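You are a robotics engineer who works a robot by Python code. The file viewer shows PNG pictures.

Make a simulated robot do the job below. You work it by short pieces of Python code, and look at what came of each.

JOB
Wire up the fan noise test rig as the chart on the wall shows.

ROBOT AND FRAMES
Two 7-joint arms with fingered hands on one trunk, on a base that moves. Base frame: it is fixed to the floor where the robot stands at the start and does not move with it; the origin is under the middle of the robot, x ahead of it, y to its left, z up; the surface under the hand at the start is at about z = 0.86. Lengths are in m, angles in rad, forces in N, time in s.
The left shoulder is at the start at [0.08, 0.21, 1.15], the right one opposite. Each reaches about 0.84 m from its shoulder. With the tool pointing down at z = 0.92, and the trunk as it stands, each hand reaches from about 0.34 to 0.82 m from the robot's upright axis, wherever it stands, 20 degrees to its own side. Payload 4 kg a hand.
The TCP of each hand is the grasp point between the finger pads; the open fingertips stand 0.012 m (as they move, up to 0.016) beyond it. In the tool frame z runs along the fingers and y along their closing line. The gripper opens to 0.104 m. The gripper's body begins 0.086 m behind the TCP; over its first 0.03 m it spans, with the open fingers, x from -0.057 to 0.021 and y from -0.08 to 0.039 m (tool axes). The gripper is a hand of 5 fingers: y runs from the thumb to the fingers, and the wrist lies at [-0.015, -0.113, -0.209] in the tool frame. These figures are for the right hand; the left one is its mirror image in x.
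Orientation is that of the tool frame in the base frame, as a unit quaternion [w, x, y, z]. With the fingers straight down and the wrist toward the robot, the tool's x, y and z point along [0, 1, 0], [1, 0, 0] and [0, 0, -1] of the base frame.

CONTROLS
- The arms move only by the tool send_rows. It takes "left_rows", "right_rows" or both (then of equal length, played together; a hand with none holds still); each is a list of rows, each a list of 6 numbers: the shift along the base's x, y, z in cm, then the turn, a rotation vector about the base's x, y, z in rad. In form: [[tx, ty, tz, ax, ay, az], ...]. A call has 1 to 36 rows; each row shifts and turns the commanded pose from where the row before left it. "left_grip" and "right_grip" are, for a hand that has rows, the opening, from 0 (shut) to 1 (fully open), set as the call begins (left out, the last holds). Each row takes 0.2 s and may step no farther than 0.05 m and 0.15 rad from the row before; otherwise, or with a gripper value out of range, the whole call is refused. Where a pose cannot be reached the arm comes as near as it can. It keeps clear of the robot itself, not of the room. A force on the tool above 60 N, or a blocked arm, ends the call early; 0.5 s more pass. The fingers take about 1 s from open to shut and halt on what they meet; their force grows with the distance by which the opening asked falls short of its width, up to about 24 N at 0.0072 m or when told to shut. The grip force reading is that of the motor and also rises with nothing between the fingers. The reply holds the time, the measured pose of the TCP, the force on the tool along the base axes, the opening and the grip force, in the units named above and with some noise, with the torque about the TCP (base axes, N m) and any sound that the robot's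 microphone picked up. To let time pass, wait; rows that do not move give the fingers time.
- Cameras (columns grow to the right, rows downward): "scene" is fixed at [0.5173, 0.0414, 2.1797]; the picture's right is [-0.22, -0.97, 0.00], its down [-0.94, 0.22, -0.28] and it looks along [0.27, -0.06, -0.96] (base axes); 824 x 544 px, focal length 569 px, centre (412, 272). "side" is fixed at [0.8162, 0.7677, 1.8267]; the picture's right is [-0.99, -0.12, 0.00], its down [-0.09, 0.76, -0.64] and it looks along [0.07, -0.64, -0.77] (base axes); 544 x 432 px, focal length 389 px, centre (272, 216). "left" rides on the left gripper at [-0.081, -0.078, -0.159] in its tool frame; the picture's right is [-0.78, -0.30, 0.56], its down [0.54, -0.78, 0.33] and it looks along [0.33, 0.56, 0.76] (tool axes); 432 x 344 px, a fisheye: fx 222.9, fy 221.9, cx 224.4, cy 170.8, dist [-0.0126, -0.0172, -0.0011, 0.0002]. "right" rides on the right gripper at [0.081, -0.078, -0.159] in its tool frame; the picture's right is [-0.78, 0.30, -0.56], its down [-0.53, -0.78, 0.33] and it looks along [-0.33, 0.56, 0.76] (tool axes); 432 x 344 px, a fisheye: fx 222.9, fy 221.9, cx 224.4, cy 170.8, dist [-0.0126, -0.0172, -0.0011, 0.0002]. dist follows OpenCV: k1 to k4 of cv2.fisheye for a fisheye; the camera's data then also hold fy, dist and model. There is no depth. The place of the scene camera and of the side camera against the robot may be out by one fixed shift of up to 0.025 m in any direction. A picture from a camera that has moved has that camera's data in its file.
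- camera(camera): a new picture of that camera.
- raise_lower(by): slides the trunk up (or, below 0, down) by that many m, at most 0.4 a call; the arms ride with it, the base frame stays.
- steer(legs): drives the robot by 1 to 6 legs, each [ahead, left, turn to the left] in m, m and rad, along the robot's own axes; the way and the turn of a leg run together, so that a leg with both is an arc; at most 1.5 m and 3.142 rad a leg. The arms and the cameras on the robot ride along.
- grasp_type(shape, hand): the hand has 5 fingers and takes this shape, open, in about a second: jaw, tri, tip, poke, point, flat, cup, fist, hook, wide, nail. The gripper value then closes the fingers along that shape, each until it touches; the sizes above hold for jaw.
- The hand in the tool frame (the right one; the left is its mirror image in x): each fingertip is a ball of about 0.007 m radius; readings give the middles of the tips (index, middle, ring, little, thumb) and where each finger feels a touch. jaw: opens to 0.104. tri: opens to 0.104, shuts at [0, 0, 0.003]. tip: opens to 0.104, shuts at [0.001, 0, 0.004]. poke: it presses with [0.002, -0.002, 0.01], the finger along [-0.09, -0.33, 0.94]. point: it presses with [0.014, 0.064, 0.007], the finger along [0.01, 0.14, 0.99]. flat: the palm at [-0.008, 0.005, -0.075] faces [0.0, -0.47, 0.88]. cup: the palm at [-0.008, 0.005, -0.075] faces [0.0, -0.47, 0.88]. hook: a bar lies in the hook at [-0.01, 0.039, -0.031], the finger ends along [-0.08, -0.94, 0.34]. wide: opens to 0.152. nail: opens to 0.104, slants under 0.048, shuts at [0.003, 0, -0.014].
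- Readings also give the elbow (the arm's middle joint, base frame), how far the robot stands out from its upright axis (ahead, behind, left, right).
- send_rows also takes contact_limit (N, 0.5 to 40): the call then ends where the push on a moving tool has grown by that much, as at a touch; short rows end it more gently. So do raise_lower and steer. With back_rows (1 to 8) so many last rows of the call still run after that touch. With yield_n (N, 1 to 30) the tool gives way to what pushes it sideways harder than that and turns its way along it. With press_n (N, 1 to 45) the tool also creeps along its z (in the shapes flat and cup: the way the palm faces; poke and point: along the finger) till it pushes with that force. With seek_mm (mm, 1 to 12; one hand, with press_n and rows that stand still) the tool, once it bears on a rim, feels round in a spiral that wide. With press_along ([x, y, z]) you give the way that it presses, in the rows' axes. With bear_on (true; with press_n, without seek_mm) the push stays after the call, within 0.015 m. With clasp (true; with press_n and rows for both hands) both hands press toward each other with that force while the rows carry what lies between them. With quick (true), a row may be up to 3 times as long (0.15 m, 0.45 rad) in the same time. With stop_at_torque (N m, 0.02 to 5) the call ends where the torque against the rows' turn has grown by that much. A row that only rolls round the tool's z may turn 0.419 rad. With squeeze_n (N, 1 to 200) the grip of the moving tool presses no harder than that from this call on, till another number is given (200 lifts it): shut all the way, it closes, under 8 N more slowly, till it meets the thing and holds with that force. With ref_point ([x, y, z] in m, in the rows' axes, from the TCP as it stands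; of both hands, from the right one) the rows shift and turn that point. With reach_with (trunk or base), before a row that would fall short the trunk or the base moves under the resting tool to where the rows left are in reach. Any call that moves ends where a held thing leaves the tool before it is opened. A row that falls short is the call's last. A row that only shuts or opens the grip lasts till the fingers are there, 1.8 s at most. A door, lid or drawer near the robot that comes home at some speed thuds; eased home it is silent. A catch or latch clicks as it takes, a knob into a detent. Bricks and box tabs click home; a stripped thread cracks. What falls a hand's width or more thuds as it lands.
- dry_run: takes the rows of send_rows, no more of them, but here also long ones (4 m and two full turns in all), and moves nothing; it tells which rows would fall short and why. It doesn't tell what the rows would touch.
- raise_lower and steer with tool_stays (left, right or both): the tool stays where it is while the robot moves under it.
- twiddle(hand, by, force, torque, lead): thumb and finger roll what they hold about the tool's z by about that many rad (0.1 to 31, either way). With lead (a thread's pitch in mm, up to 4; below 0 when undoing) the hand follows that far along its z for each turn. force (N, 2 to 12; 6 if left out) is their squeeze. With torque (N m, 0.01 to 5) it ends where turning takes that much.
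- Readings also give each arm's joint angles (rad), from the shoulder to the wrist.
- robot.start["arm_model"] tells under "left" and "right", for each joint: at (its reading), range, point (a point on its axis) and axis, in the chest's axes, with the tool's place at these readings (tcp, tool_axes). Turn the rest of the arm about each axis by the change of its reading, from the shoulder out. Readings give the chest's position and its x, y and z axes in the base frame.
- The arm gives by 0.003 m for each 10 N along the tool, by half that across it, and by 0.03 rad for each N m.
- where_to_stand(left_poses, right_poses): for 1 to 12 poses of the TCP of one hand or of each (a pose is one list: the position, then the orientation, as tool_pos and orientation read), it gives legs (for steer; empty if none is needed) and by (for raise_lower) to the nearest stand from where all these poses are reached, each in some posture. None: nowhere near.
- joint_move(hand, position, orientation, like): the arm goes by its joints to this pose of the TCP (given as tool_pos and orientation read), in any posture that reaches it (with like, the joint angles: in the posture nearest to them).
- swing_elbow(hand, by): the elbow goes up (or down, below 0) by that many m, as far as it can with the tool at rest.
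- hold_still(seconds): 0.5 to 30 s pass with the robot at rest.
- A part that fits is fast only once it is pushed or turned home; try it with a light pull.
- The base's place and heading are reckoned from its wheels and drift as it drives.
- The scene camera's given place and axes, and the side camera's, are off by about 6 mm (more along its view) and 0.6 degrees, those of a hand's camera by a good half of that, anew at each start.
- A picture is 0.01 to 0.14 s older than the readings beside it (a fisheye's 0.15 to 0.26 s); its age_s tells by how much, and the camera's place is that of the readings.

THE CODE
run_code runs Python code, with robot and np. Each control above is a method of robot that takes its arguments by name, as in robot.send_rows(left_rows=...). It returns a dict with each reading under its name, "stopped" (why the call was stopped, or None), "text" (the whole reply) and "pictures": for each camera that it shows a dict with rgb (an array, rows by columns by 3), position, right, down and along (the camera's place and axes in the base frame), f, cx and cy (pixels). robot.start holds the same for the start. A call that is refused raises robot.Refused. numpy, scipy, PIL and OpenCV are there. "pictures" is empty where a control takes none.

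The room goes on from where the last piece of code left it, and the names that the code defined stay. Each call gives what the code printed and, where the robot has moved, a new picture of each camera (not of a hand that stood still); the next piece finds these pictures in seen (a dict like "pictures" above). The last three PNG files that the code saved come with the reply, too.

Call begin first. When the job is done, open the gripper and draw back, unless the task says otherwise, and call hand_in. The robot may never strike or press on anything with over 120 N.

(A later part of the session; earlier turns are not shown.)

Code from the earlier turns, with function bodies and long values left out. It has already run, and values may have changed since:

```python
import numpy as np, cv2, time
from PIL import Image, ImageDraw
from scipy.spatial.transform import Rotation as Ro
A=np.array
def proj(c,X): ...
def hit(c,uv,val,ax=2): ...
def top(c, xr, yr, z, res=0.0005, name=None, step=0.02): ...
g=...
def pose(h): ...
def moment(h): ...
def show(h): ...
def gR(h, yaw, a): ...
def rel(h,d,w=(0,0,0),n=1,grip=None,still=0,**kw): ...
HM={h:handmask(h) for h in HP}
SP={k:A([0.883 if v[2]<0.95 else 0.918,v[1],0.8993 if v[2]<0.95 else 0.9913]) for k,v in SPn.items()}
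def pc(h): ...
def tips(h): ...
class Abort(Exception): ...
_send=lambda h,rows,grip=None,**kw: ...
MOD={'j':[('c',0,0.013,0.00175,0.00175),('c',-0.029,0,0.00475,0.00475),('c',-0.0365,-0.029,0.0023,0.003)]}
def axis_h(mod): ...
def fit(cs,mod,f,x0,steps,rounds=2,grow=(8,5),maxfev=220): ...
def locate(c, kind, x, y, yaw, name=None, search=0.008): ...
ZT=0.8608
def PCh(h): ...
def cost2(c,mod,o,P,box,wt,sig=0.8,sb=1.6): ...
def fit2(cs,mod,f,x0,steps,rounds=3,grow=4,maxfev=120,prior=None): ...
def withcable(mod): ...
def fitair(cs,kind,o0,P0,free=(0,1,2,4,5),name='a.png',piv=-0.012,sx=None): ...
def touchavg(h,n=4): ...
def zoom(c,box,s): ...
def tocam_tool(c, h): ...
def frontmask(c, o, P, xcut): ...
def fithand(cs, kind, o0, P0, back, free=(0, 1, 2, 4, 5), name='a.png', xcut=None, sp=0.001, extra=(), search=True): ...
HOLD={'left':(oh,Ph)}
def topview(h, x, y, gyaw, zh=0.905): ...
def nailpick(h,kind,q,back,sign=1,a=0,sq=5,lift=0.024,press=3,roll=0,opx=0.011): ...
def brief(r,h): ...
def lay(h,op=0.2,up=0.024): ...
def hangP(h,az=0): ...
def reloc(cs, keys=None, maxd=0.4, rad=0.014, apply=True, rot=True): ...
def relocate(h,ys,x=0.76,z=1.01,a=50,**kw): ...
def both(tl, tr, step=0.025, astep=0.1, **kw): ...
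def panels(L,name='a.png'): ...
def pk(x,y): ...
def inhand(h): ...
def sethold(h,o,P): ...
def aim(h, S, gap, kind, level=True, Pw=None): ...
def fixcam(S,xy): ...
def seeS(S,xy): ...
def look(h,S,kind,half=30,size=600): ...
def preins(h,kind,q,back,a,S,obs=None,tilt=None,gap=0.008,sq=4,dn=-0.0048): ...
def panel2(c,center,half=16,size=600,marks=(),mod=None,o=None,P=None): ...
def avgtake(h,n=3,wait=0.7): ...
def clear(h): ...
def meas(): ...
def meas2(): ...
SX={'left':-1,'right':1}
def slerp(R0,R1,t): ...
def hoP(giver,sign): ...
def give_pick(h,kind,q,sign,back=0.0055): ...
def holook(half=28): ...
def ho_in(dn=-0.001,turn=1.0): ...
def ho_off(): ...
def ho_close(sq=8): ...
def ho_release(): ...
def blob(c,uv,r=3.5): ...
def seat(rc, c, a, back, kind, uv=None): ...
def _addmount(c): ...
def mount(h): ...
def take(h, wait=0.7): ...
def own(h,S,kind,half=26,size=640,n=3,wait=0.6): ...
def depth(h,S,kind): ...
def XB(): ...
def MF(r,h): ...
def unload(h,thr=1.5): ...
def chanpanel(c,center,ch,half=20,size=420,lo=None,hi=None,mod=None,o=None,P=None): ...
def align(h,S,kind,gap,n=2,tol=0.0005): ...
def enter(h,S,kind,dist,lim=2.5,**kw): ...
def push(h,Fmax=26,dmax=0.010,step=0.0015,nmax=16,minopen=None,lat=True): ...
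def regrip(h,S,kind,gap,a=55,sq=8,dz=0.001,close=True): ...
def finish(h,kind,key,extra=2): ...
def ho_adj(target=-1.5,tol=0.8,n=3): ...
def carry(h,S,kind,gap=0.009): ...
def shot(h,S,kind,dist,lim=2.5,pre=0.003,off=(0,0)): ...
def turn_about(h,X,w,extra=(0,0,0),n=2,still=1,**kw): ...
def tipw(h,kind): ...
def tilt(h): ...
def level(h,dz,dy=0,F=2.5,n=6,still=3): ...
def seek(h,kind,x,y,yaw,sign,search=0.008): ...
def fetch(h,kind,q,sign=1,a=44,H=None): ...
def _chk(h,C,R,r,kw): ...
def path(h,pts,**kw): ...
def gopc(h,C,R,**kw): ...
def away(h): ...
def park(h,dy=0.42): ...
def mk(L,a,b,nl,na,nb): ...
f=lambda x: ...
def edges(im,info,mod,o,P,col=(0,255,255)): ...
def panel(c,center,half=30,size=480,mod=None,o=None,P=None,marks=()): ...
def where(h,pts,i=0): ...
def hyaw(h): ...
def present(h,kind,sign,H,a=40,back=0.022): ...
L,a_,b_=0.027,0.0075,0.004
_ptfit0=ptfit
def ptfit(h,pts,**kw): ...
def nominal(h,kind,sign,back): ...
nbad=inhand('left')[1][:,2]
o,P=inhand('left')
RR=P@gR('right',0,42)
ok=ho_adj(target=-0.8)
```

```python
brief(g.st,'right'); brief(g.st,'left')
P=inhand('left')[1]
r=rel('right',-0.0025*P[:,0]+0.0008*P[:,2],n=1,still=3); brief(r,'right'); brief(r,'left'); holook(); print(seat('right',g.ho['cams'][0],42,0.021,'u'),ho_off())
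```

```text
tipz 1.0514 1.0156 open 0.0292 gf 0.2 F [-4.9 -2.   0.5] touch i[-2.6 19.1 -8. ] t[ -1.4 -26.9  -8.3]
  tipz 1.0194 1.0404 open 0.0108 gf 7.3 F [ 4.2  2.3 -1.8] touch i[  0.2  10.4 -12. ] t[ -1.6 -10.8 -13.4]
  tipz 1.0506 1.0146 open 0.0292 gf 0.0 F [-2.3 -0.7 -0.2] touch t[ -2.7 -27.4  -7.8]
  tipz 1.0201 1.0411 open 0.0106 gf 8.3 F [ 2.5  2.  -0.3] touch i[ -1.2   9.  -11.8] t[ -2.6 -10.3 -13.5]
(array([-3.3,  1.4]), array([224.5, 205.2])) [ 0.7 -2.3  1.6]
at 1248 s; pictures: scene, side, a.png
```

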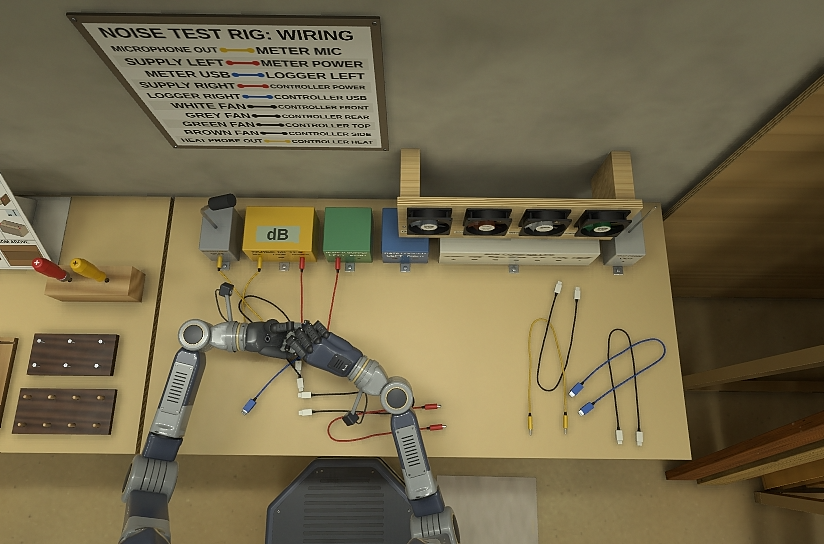

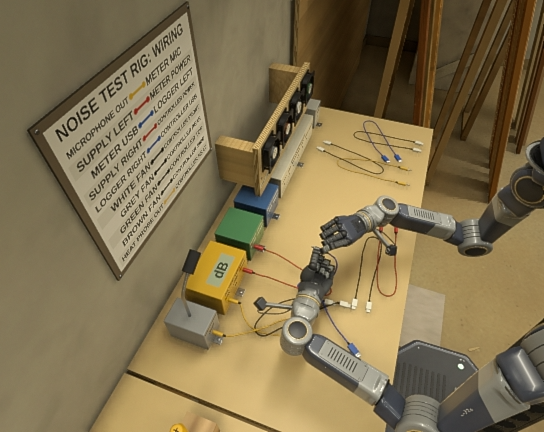

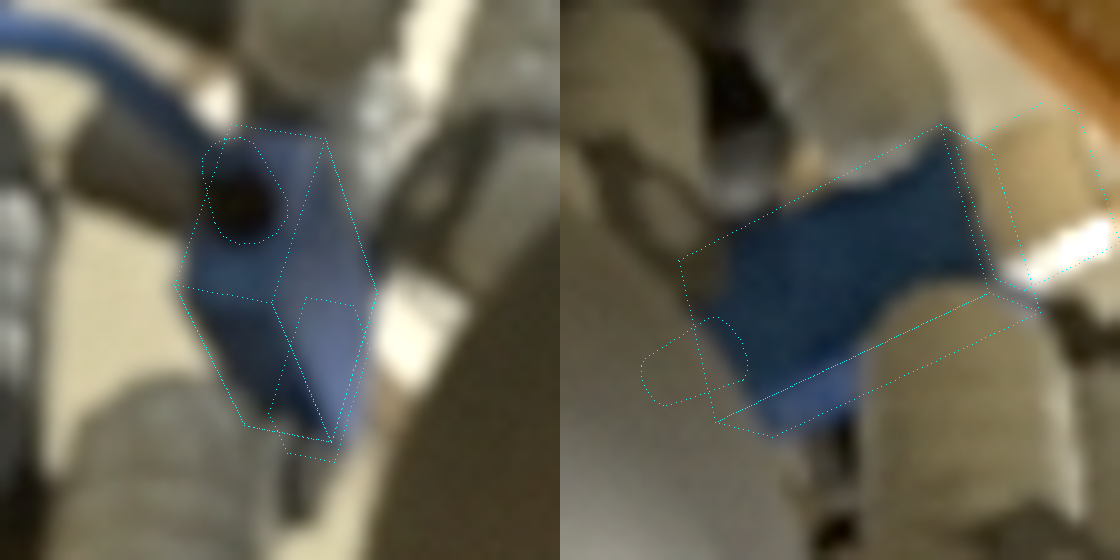

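```python
r=rel('right',-0.0005*P[:,0]+0.002*P[:,2]-0.001*P[:,1],n=1,still=3); brief(r,'right'); holook(); s,_=seat('right',g.ho['cams'][0],42,0.021,'u'); print(s,ho_off())
if -2.2<s[1]<1.2:
    ho_close(14); ho_release()
    gopc('left',pc('left')+[-0.10,0.14,0.07],pose('left')[1],step=0.04)
    h='right'; S=SP['mUSB']; co=carry(h,S,'u',gap=0.011)
```

```text
tipz 1.0501 1.0152 open 0.0292 gf 0.0 F [-0.5  1.1  0.8] touch t[ -2.3 -26.5  -7.7]
[-2.6  0.7] [ 2.5 -0.2  0.4]
  tipz 1.0405 1.0199 open 0.0100 gf 14.0 F [ 0.3 -1.1 -0.3] touch i[ 0.7  7.1 -9.7] t[  0.1  -9.7 -10.7]
  tipz 1.0211 1.0411 open 0.0102 gf 8.2 F [0.8 0.6 0.4] touch i[ -1.9   6.6 -12.3] t[ -2.1  -9.9 -13.8]
  tipz 1.0405 1.0199 open 0.0097 gf 14.3 F [-0.1  0.6 -0.2] touch i[ -0.5   6.6 -10.5] t[ 1.  -9.7 -9.6]
low elbow [0.3018 0.7049 0.9606]
tip-socket mm [-10.6  -1.4   0.4]
  tipz 0.8982 0.8999 open 0.0093 gf 14.1 F [ 0.3 -1.6  0.8] touch i[  0.7   7.  -10.3] t[  0.3 -10.2 -10.4]
at 1262 s; pictures: scene, right, left, side, a.png
```

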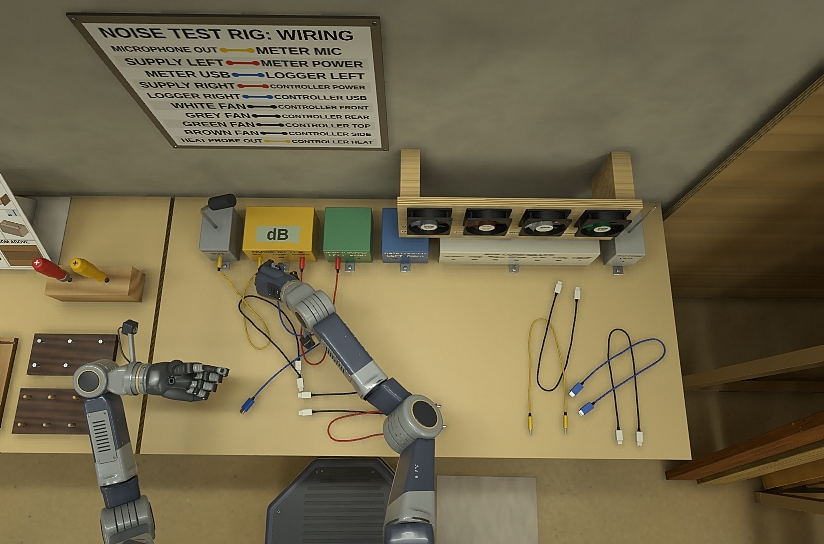

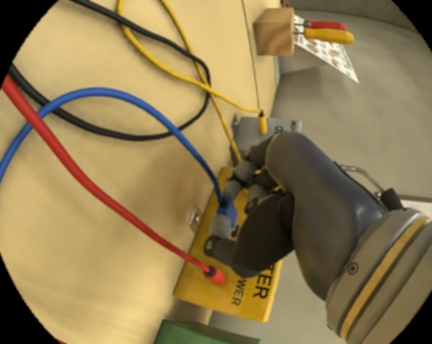

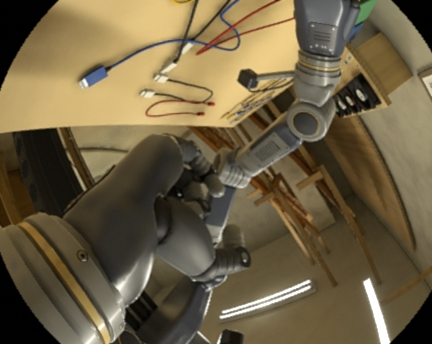

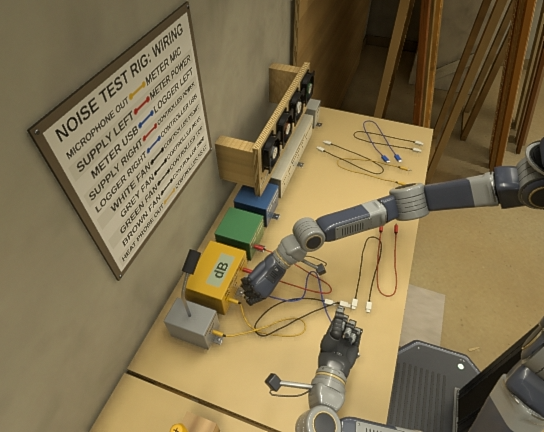

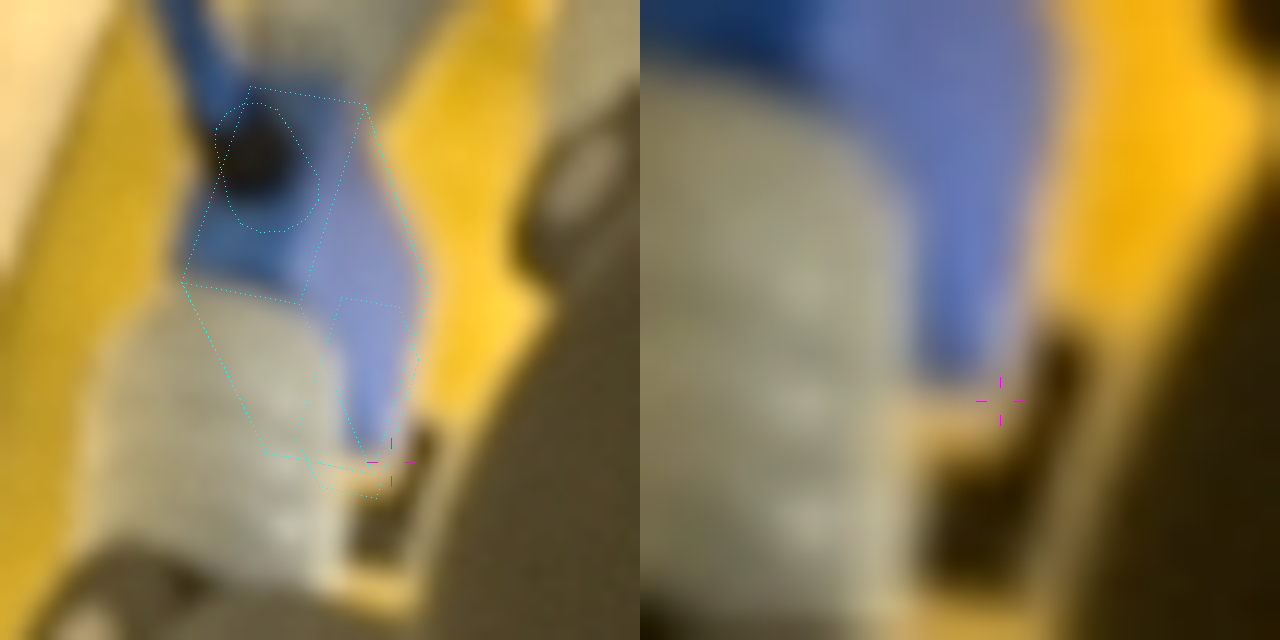

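```python
def seeS2(S,pts):
    Xs=[]
    for (dy,dz),xy in pts:
        c,uv=pk(*xy); Xs.append(hit(c,uv,S[0],0)-[0,dy,dz])
    print('socket seen off by',((A(Xs)-S)*1e3).round(1).tolist()); return np.mean(Xs,0)
def angles(h):
    P=inhand(h)[1]; return np.degrees([np.arcsin(P[2,0]),np.arctan2(P[1,0],P[0,0]),np.arcsin(P[2,1])]).round(1)
def square(h,kind,amin=40,thr=1.5):
    o,P=inhand(h); w=Ro.from_matrix(P.T).as_rotvec(); print('pitch up,yaw,roll',angles(h),'tilt %.1f'%tilt(h))
    if kind in 'jp': w=np.cross(P[:,0],[1,0,0])
    w[1]=min(w[1],np.radians(tilt(h)-amin))
    if np.degrees(np.linalg.norm(w))>thr: turn_about(h,tipw(h,kind),w,n=max(1,int(np.linalg.norm(w)/0.04)+1),still=2); return True
    return False
Sx=seeS2(S,[((0.00625,0.0025),(443,424)),((-0.00625,0.0025),(403,571))])
ptfit(h,[((-L,-a_,b_),(288,290)),((-L,a_,b_),(350,85)),((-L,-a_,-b_),(172,270)),((0,-a_,b_),(375,462)),((0,a_,b_),(428,265)),((0.009,-0.0059,0.00225),(388,497)),(-0.0285,(252,163))],sr=5)
square(h,'u')
r=shot(h,Sx,'u',0.008,lim=3); brief(r,h); print((pc(h)-Sx)*1e3)
co=own(h,Sx,'u')
```

```text
socket seen off by [[0.0, -2.2, 0.7], [0.0, -2.6, 1.0]]
pt fit shift [-1.8  0.1 -0.5] pitch,yaw,roll [-2.3  0.3 -1.7] res px [ 0.  -0.2 -0.1 -0.  -0.2  0.1  0.2 -0.1  0.   1.  -0.2 -0.8  0.2  0.2]
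pitch up,yaw,roll [ 2.4  0.6 -1.6] tilt 42.2
offset [-14.6   1.9   1.1]
depth [ 1.9  0.4 -1.2] F [-0.5  0.3  0.2] touch
  tipz 0.8977 0.8974 open 0.0092 gf 14.0 F [-1.3 -0.2  0.5] touch i[  1.1   6.1 -10.1] t[  1.   -9.4 -10.6]
[-28.7527   2.2317  -1.3514]
tip-socket mm [ 1.9  0.3 -1.3]
at 1266 s; pictures: scene, right, side, a.png
```

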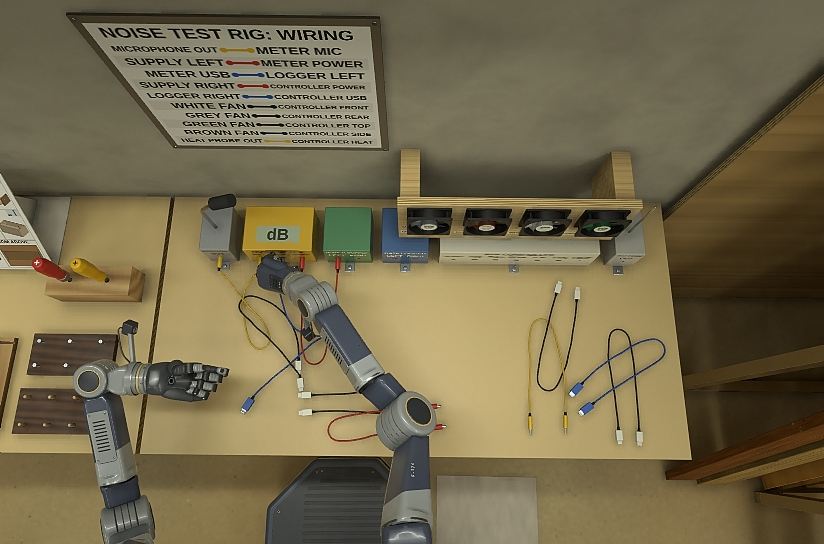

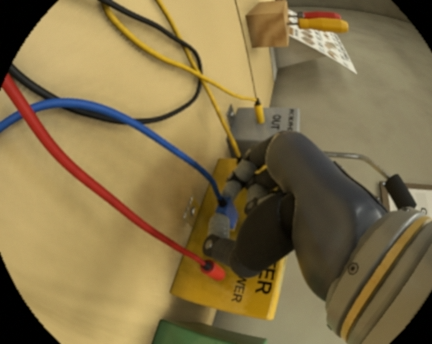

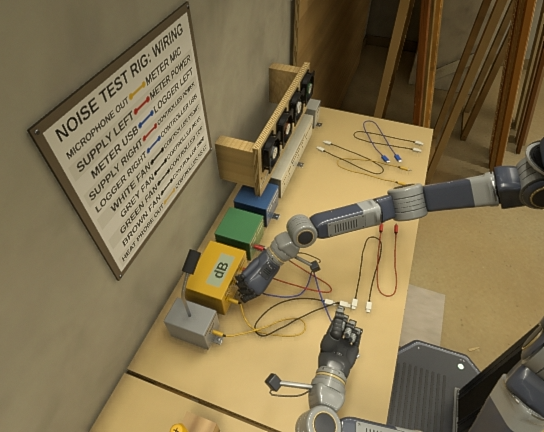

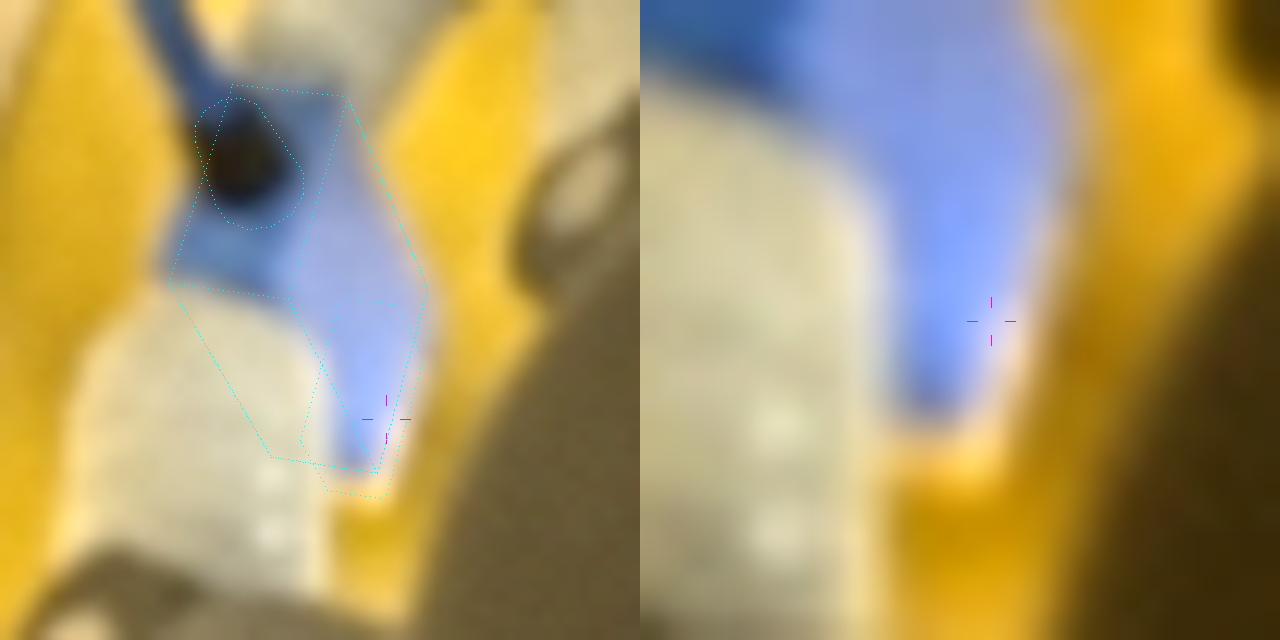

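```python
push(h,Fmax=6,dmax=0.005,step=0.0012,nmax=7); print(depth(h,Sx,'u'),(pc(h)-Sx)*1e3, moment(h))
co=own(h,Sx,'u')
```

```text
0 adv [ 0.1  0.2 -0.3] F [-3.5 -0.5  0.2] open 0.0093 gf 14.0 it
1 adv [-0.9  0.1 -1.3] F [-5.5 -0.2 -0. ] open 0.0094 gf 14.2 it
2 adv [-0.   0.6  0. ] F [-6.9 -0.3 -0. ] open 0.0095 gf 14.0 it
[ 1.9  0.9 -1.3] [-28.755    2.7187  -1.4287] [ 0.0095 -0.0389 -0.09  ]
tip-socket mm [ 2.1  0.6 -1.4]
at 1270 s; pictures: scene, side, a.png
```

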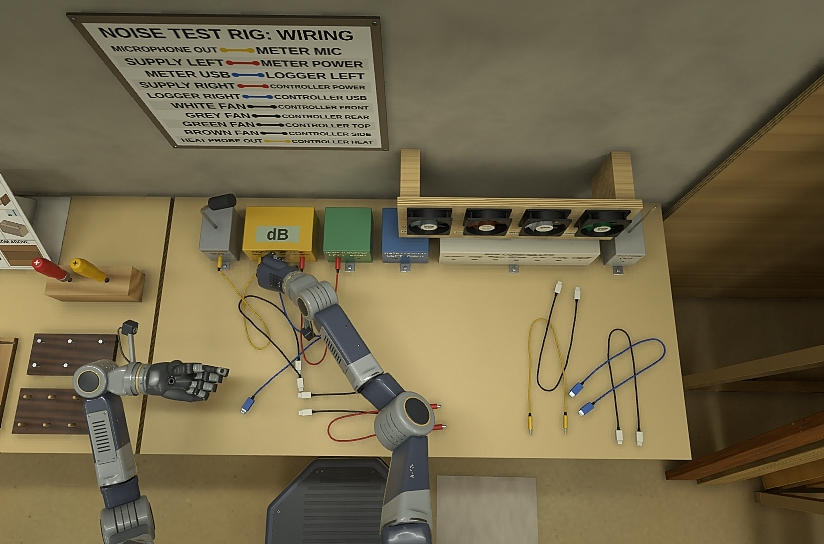

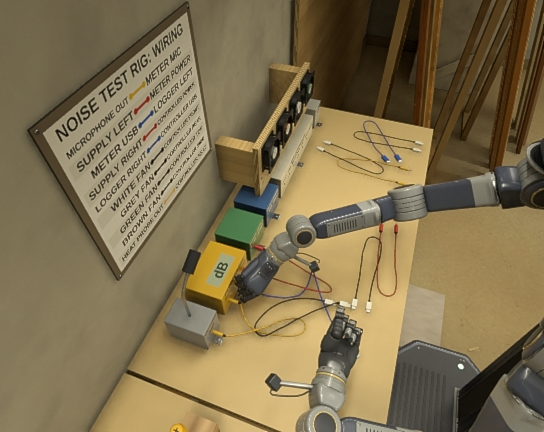

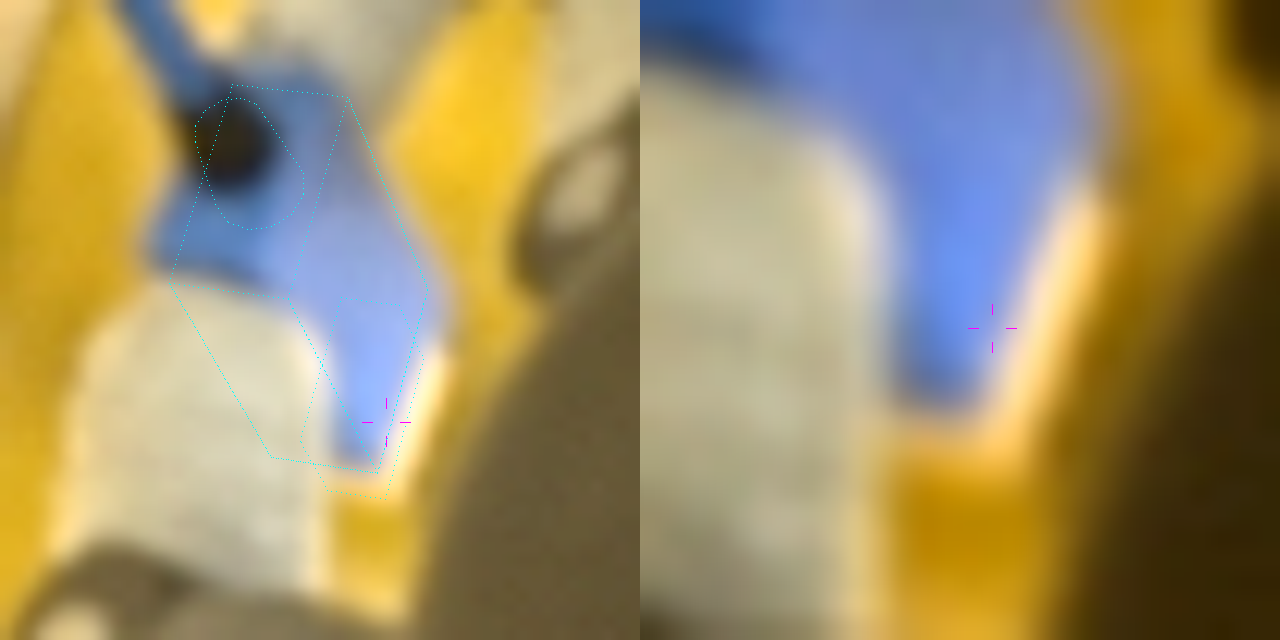

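```python
rel(h,[-0.015,0,0],n=4); rel(h,[0.002,0,0],n=1); co=own(h,Sx,'u'); brief(g.st,h)
```

```text
tip-socket mm [-7.  -0.  -1.1]
  tipz 0.8972 0.8991 open 0.0089 gf 14.4 F [-1.   0.5 -0.1] touch i[ 1.   6.7 -9.5] t[-1.2 -8.6 -8.9]
at 1272 s; pictures: scene, right, side, a.png
```

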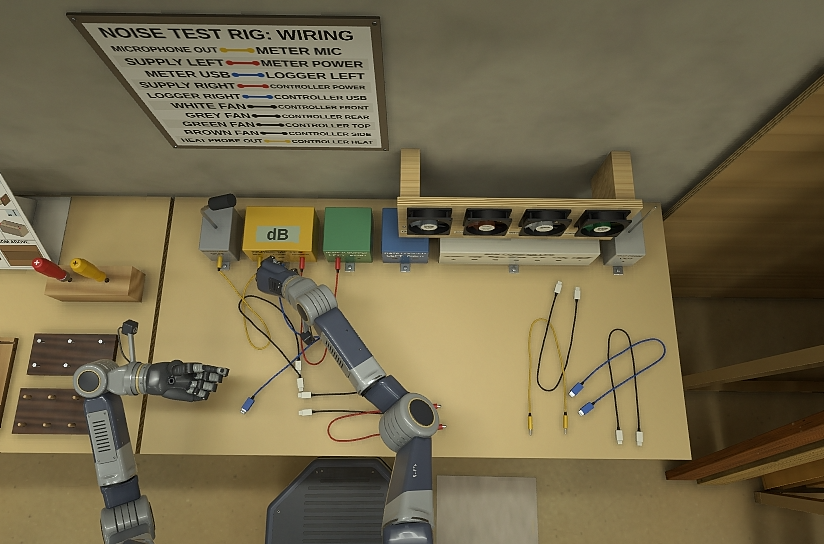

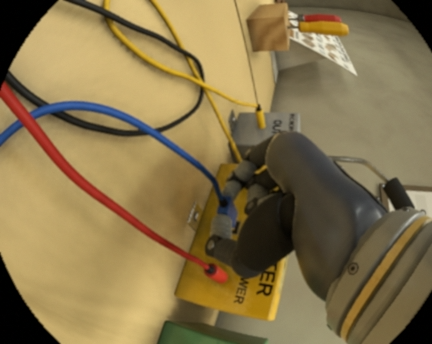

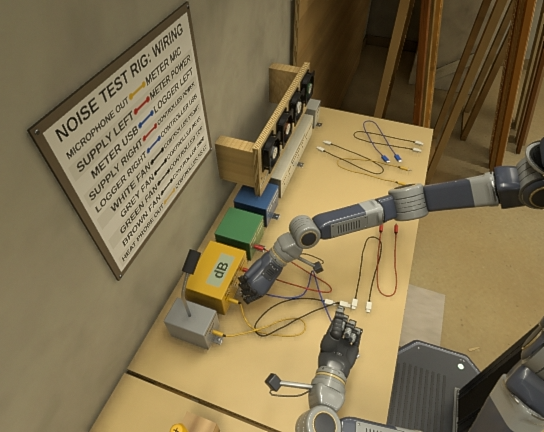

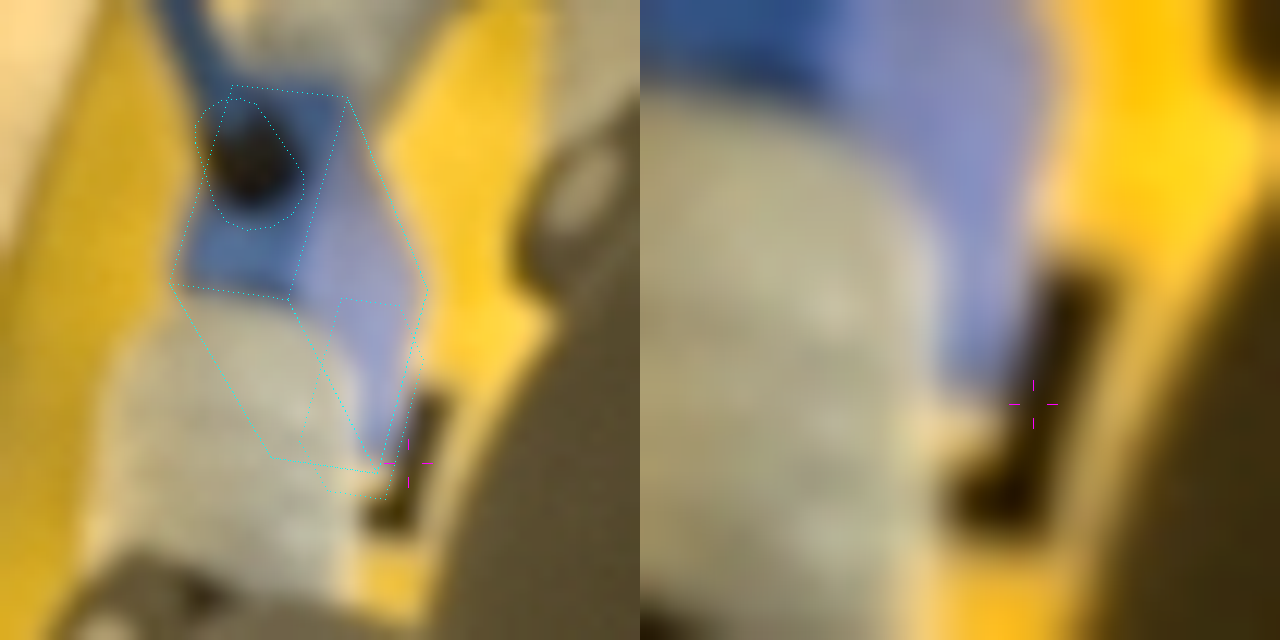

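```python
Sx=seeS2(S,[((0.00625,0.0025),(453,388)),((-0.00625,0.0025),(413,541))])
ptfit(h,[((-L,-a_,b_),(298,300)),((-L,a_,b_),(355,90)),((-L,-a_,-b_),(180,285)),((0,-a_,b_),(381,470)),((0,a_,b_),(430,280)),((0.009,-0.0059,0.00225),(388,497)),(-0.0285,(255,165))],sr=3,sp=(0.0005,0.001,0.001))
print(angles(h))
r=shot(h,Sx,'u',0.008,lim=3); print((pc(h)-Sx)*1e3)
co=own(h,Sx,'u')
```

```text
socket seen off by [[0.0, -1.7, 0.2], [0.0, -2.4, 0.3]]
pt fit shift [-0.1  0.3  0.3] pitch,yaw,roll [ 0.5  0.2 -1. ] res px [-0.1 -0.4 -0.2  0.2 -0.2 -0.4  0.1 -0.1 -0.1  0.3  0.  -0.2  0.4  0.7]
[-0.5  0.1 -1.1]
offset [-7.1  0.1 -0.5]
depth [ 4.1  1.  -0.9] F [-1.2  0.2  0.3] touch
[-26.4595   2.4904  -0.9831]
tip-socket mm [ 4.   1.  -0.9]
at 1276 s; pictures: scene, right, side, a.png
```

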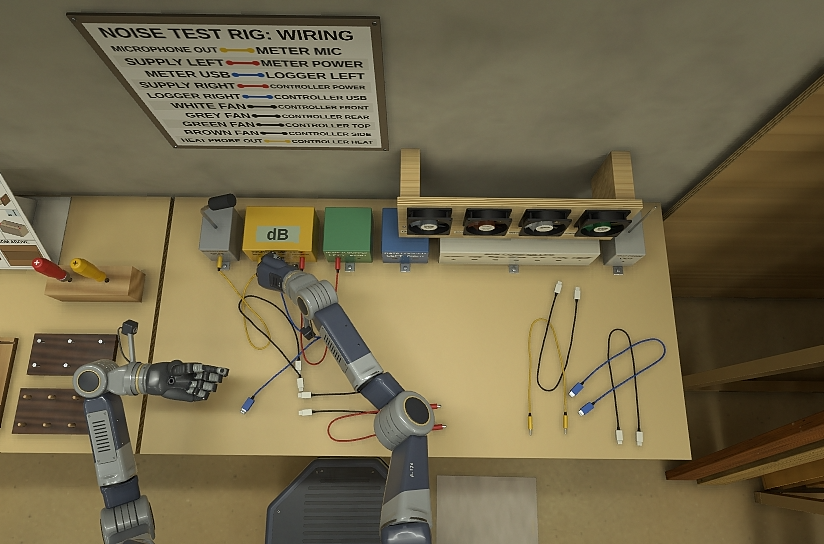

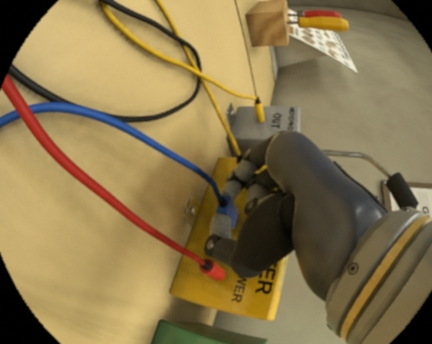

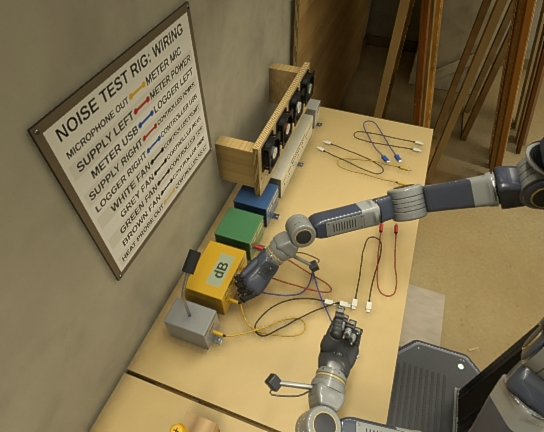

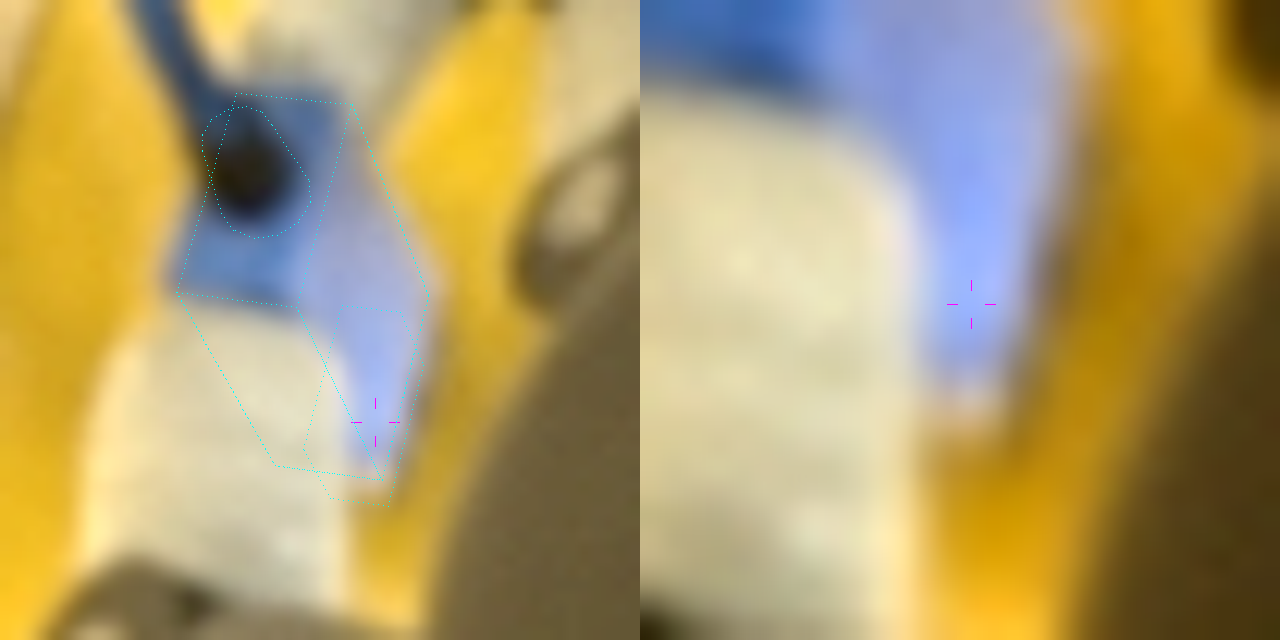

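```python
rel(h,[0,-0.0005,0.0015],still=1,grip=0,squeeze_n=20)
ok=push(h,Fmax=19,dmax=0.010,step=0.0015,nmax=14,minopen=0.004)
print(ok,(pc(h)-Sx)*1e3); brief(g.st,h)
co=own(h,Sx,'u')
```

```text
0 adv [ 0.3  0.3 -0.1] F [-3.5  1.3  0.2] open 0.0092 gf 20.1 it
1 adv [ 2.1  1.5 -0. ] F [-5.1  1.4 -0.2] open 0.0093 gf 19.7 it
2 adv [2.5 0.9 1.2] F [-7.   1.8 -0.2] open 0.0093 gf 20.2 it
3 adv [2.5 1.8 1.2] F [-9.   1.2 -0.1] open 0.0092 gf 20.3 it
4 adv [ 4.4  1.9 -0.2] F [-9.8  0.9 -0.4] open 0.0093 gf 19.8 it
5 adv [ 4.9  2.  -0.4] F [-11.1  -0.    0.4] open 0.0093 gf 19.9 it
6 adv [ 8.6  1.4 -0. ] F [-8.9 -0.1 -0.3] open 0.0093 gf 20.6 ilt
False [-19.4225   3.183    0.9169]
  tipz 0.9001 0.8987 open 0.0093 gf 20.6 F [-9.5 -0.4  0. ] touch i[ 1.1  7.6 -9.2] l[-44.6   9.9 -38.8] t[ 0.2 -9.4 -9.2]
tip-socket mm [11.1  1.7  1. ]
at 1284 s; pictures: scene, right, side, a.png
```

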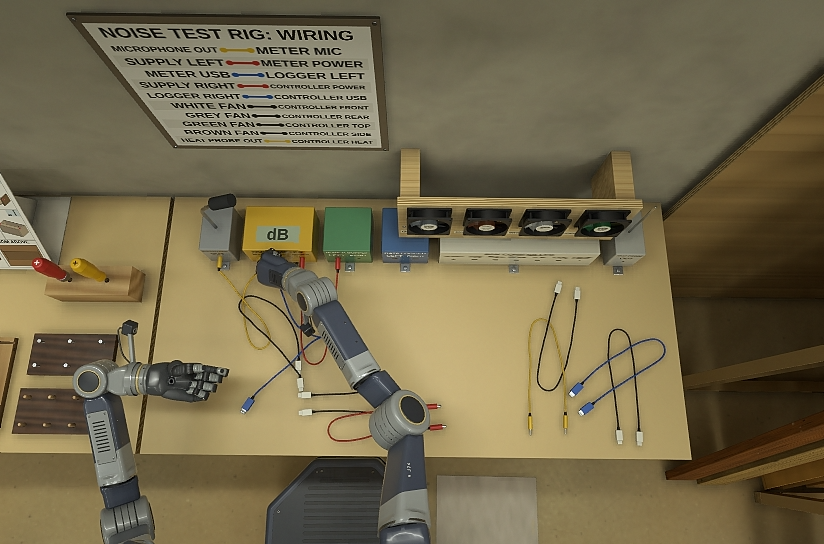

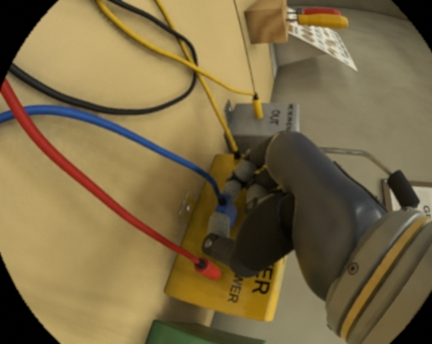

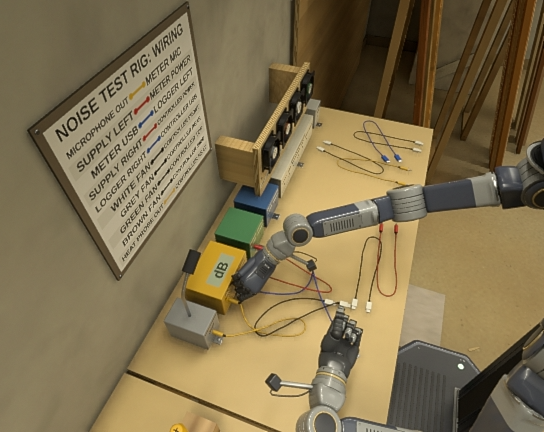

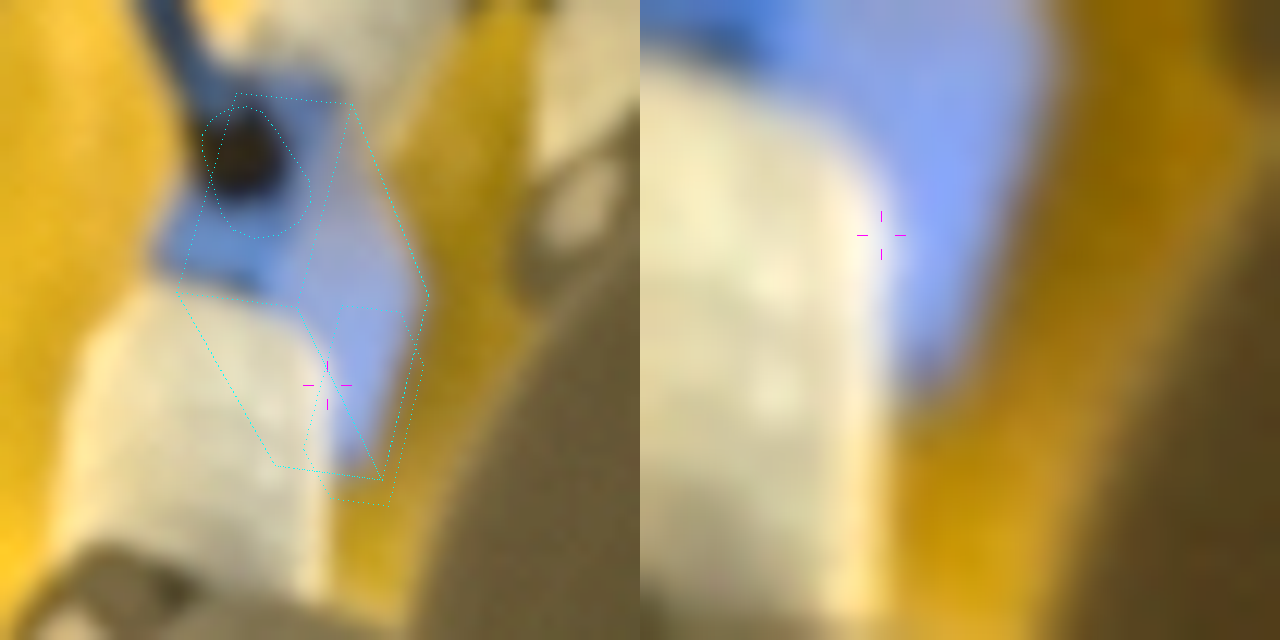

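```python
unload(h); turn_about(h,pc(h),[0,-np.radians(10),0],extra=(0,0,-0.0005),n=3); print(tilt(h))
ok=push(h,Fmax=16,dmax=0.007,nmax=10,minopen=0.004); print(ok,(pc(h)-Sx)*1e3)
```

```text
49.73018843721013
0 adv [ 0.1 -1.   1.8] F [-5.9 -0.1  0.1] open 0.0087 gf 19.6 it
1 adv [ 0.6 -1.   1.4] F [-8.7 -1.2  0. ] open 0.0089 gf 19.9 it
2 adv [ 0.  -1.1  0.4] F [-10.6  -1.3   0. ] open 0.0090 gf 20.2 it
3 adv [2.2 0.1 1.2] F [-12.2  -1.6   0.2] open 0.0094 gf 20.7 it
4 adv [2.4 0.1 0.9] F [-14.3  -2.3   0. ] open 0.0098 gf 20.5 it
5 adv [ 4.4 -0.2  1.3] F [-12.6  -1.2  -0. ] open 0.0096 gf 20.6 it
6 adv [ 4.6 -0.3  1.5] F [-14.5  -2.    0.1] open 0.0097 gf 19.8 it
7 adv [ 4.8 -0.2  1.5] F [-16.5  -1.5   0.1] open 0.0100 gf 20.1 it
False [-16.4571   2.4986   3.8038]
at 1294 s; pictures: scene, right, side
```

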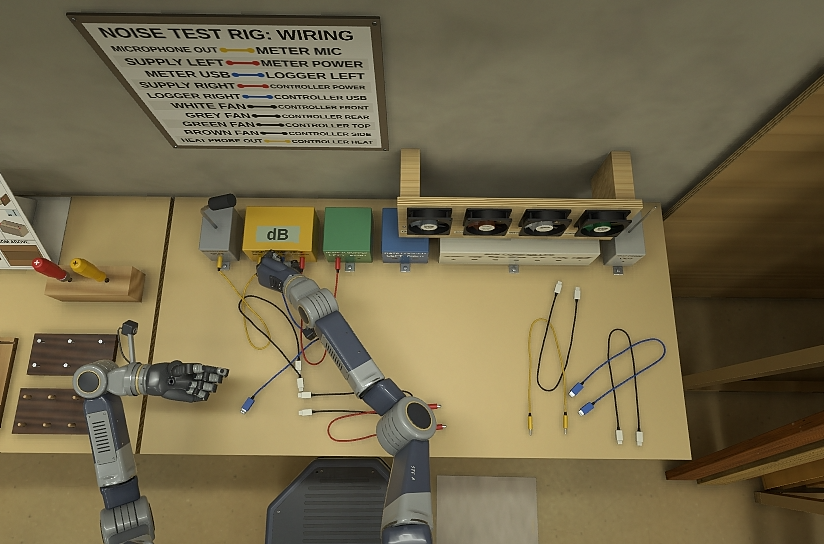

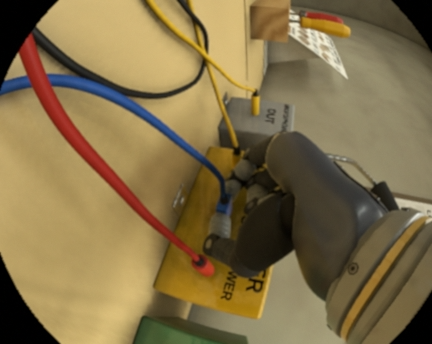

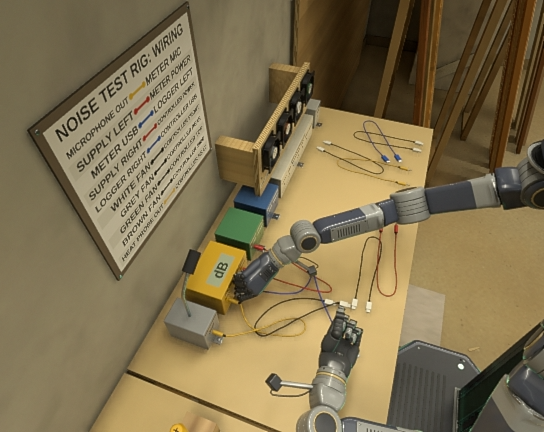

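```python
HEARD=[]
def upd(r):
    for k,v in r.items():
        if k!='pictures': g.st[k]=v
    for l in r.get('text','').split('\n'):
        if 'heard' in l: HEARD.append((r.get('time_s'),l)); print('   >>',l)
    return r
def send(h,rows,grip=None,**kw):
    r=_send(h,rows,grip,**kw)
    if r['stopped'] and not any(k in kw for k in('contact_limit','press_n','stop_at_torque')):
        show(h); raise Abort(r['stopped'])
    return r
def tug(h,F=3.0,n=5):
    p0=pc(h)
    for i in range(n):
        r=rel(h,[-0.001,0,0],still=3); f=MF(r,h); print('tug',((pc(h)-p0)*1e3).round(1),f.round(1))
        if f[0]>F: break
    rel(h,[0.00045*max(0,f[0]),0,0],still=2); return f[0]>F
unload(h); print(tug(h))
finish(h,'u','mUSB',extra=0)
park('right')
R0=pose('left')[1]; R1=gR('left',100,0)
path('left',[((0.62,0.52,1.1),slerp(R0,R1,0.5)),((0.72,0.48,1.06),R1),((0.84,0.46,1.01),gR('left',138,0))],step=0.03,astep=0.13)
c=avgtake('left'); print(c['position']); top(c,(0.82,0.91),(0.29,0.53),0.8993+0.003,0.0002,'a.png',0.01)
```

```text
tug [-0.5 -0.1  0.2] [ 1.5  2.6 -0. ]
tug [-1.4  0.9 -0.7] [3.5 1.6 0. ]
True
[0.8497 0.3495 1.1526]
at 1315 s; pictures: scene, right, left, side, a.png
```

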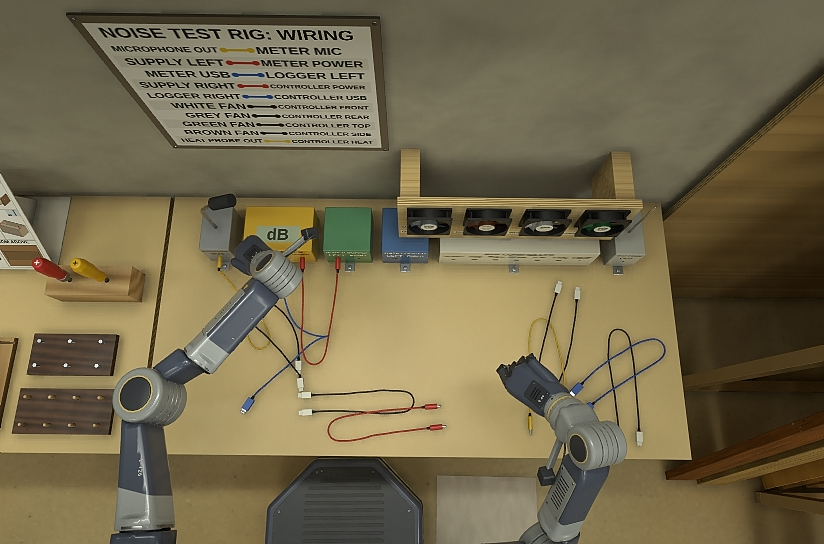

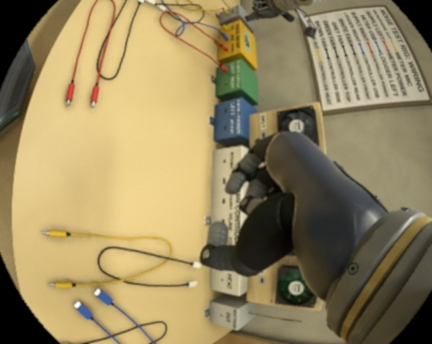

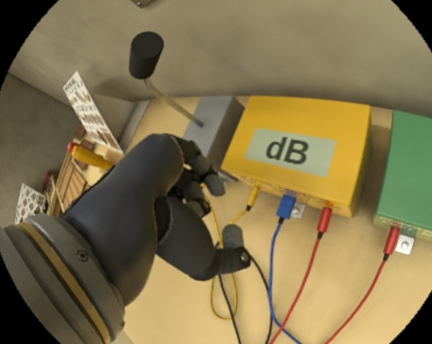

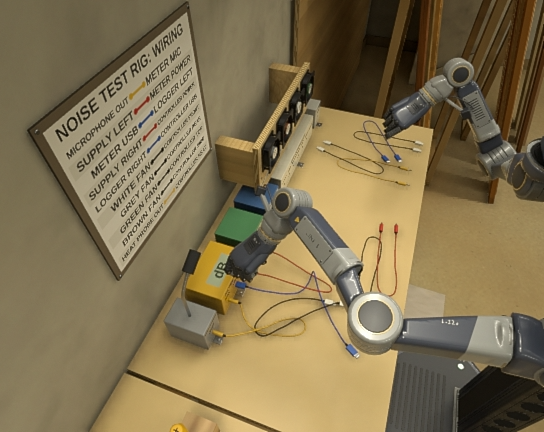

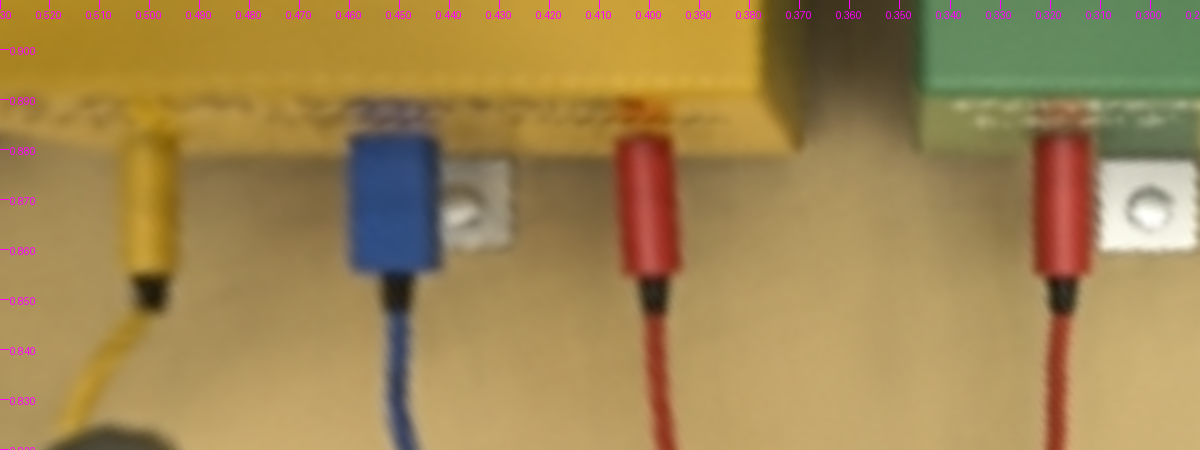

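```python
path('left',[((0.74,0.46,1.04),gR('left',90,0)),((0.74,0.37,0.97),gR('left',10,0))],step=0.03,astep=0.13)
c=avgtake('left'); c['occ']=HM['left']; cT=c; top(c,(0.50,0.84),(0.28,0.60),ZT+0.003,0.0003,'a.png',0.02)
```

```text
at 1320 s; pictures: scene, left, side, a.png
```

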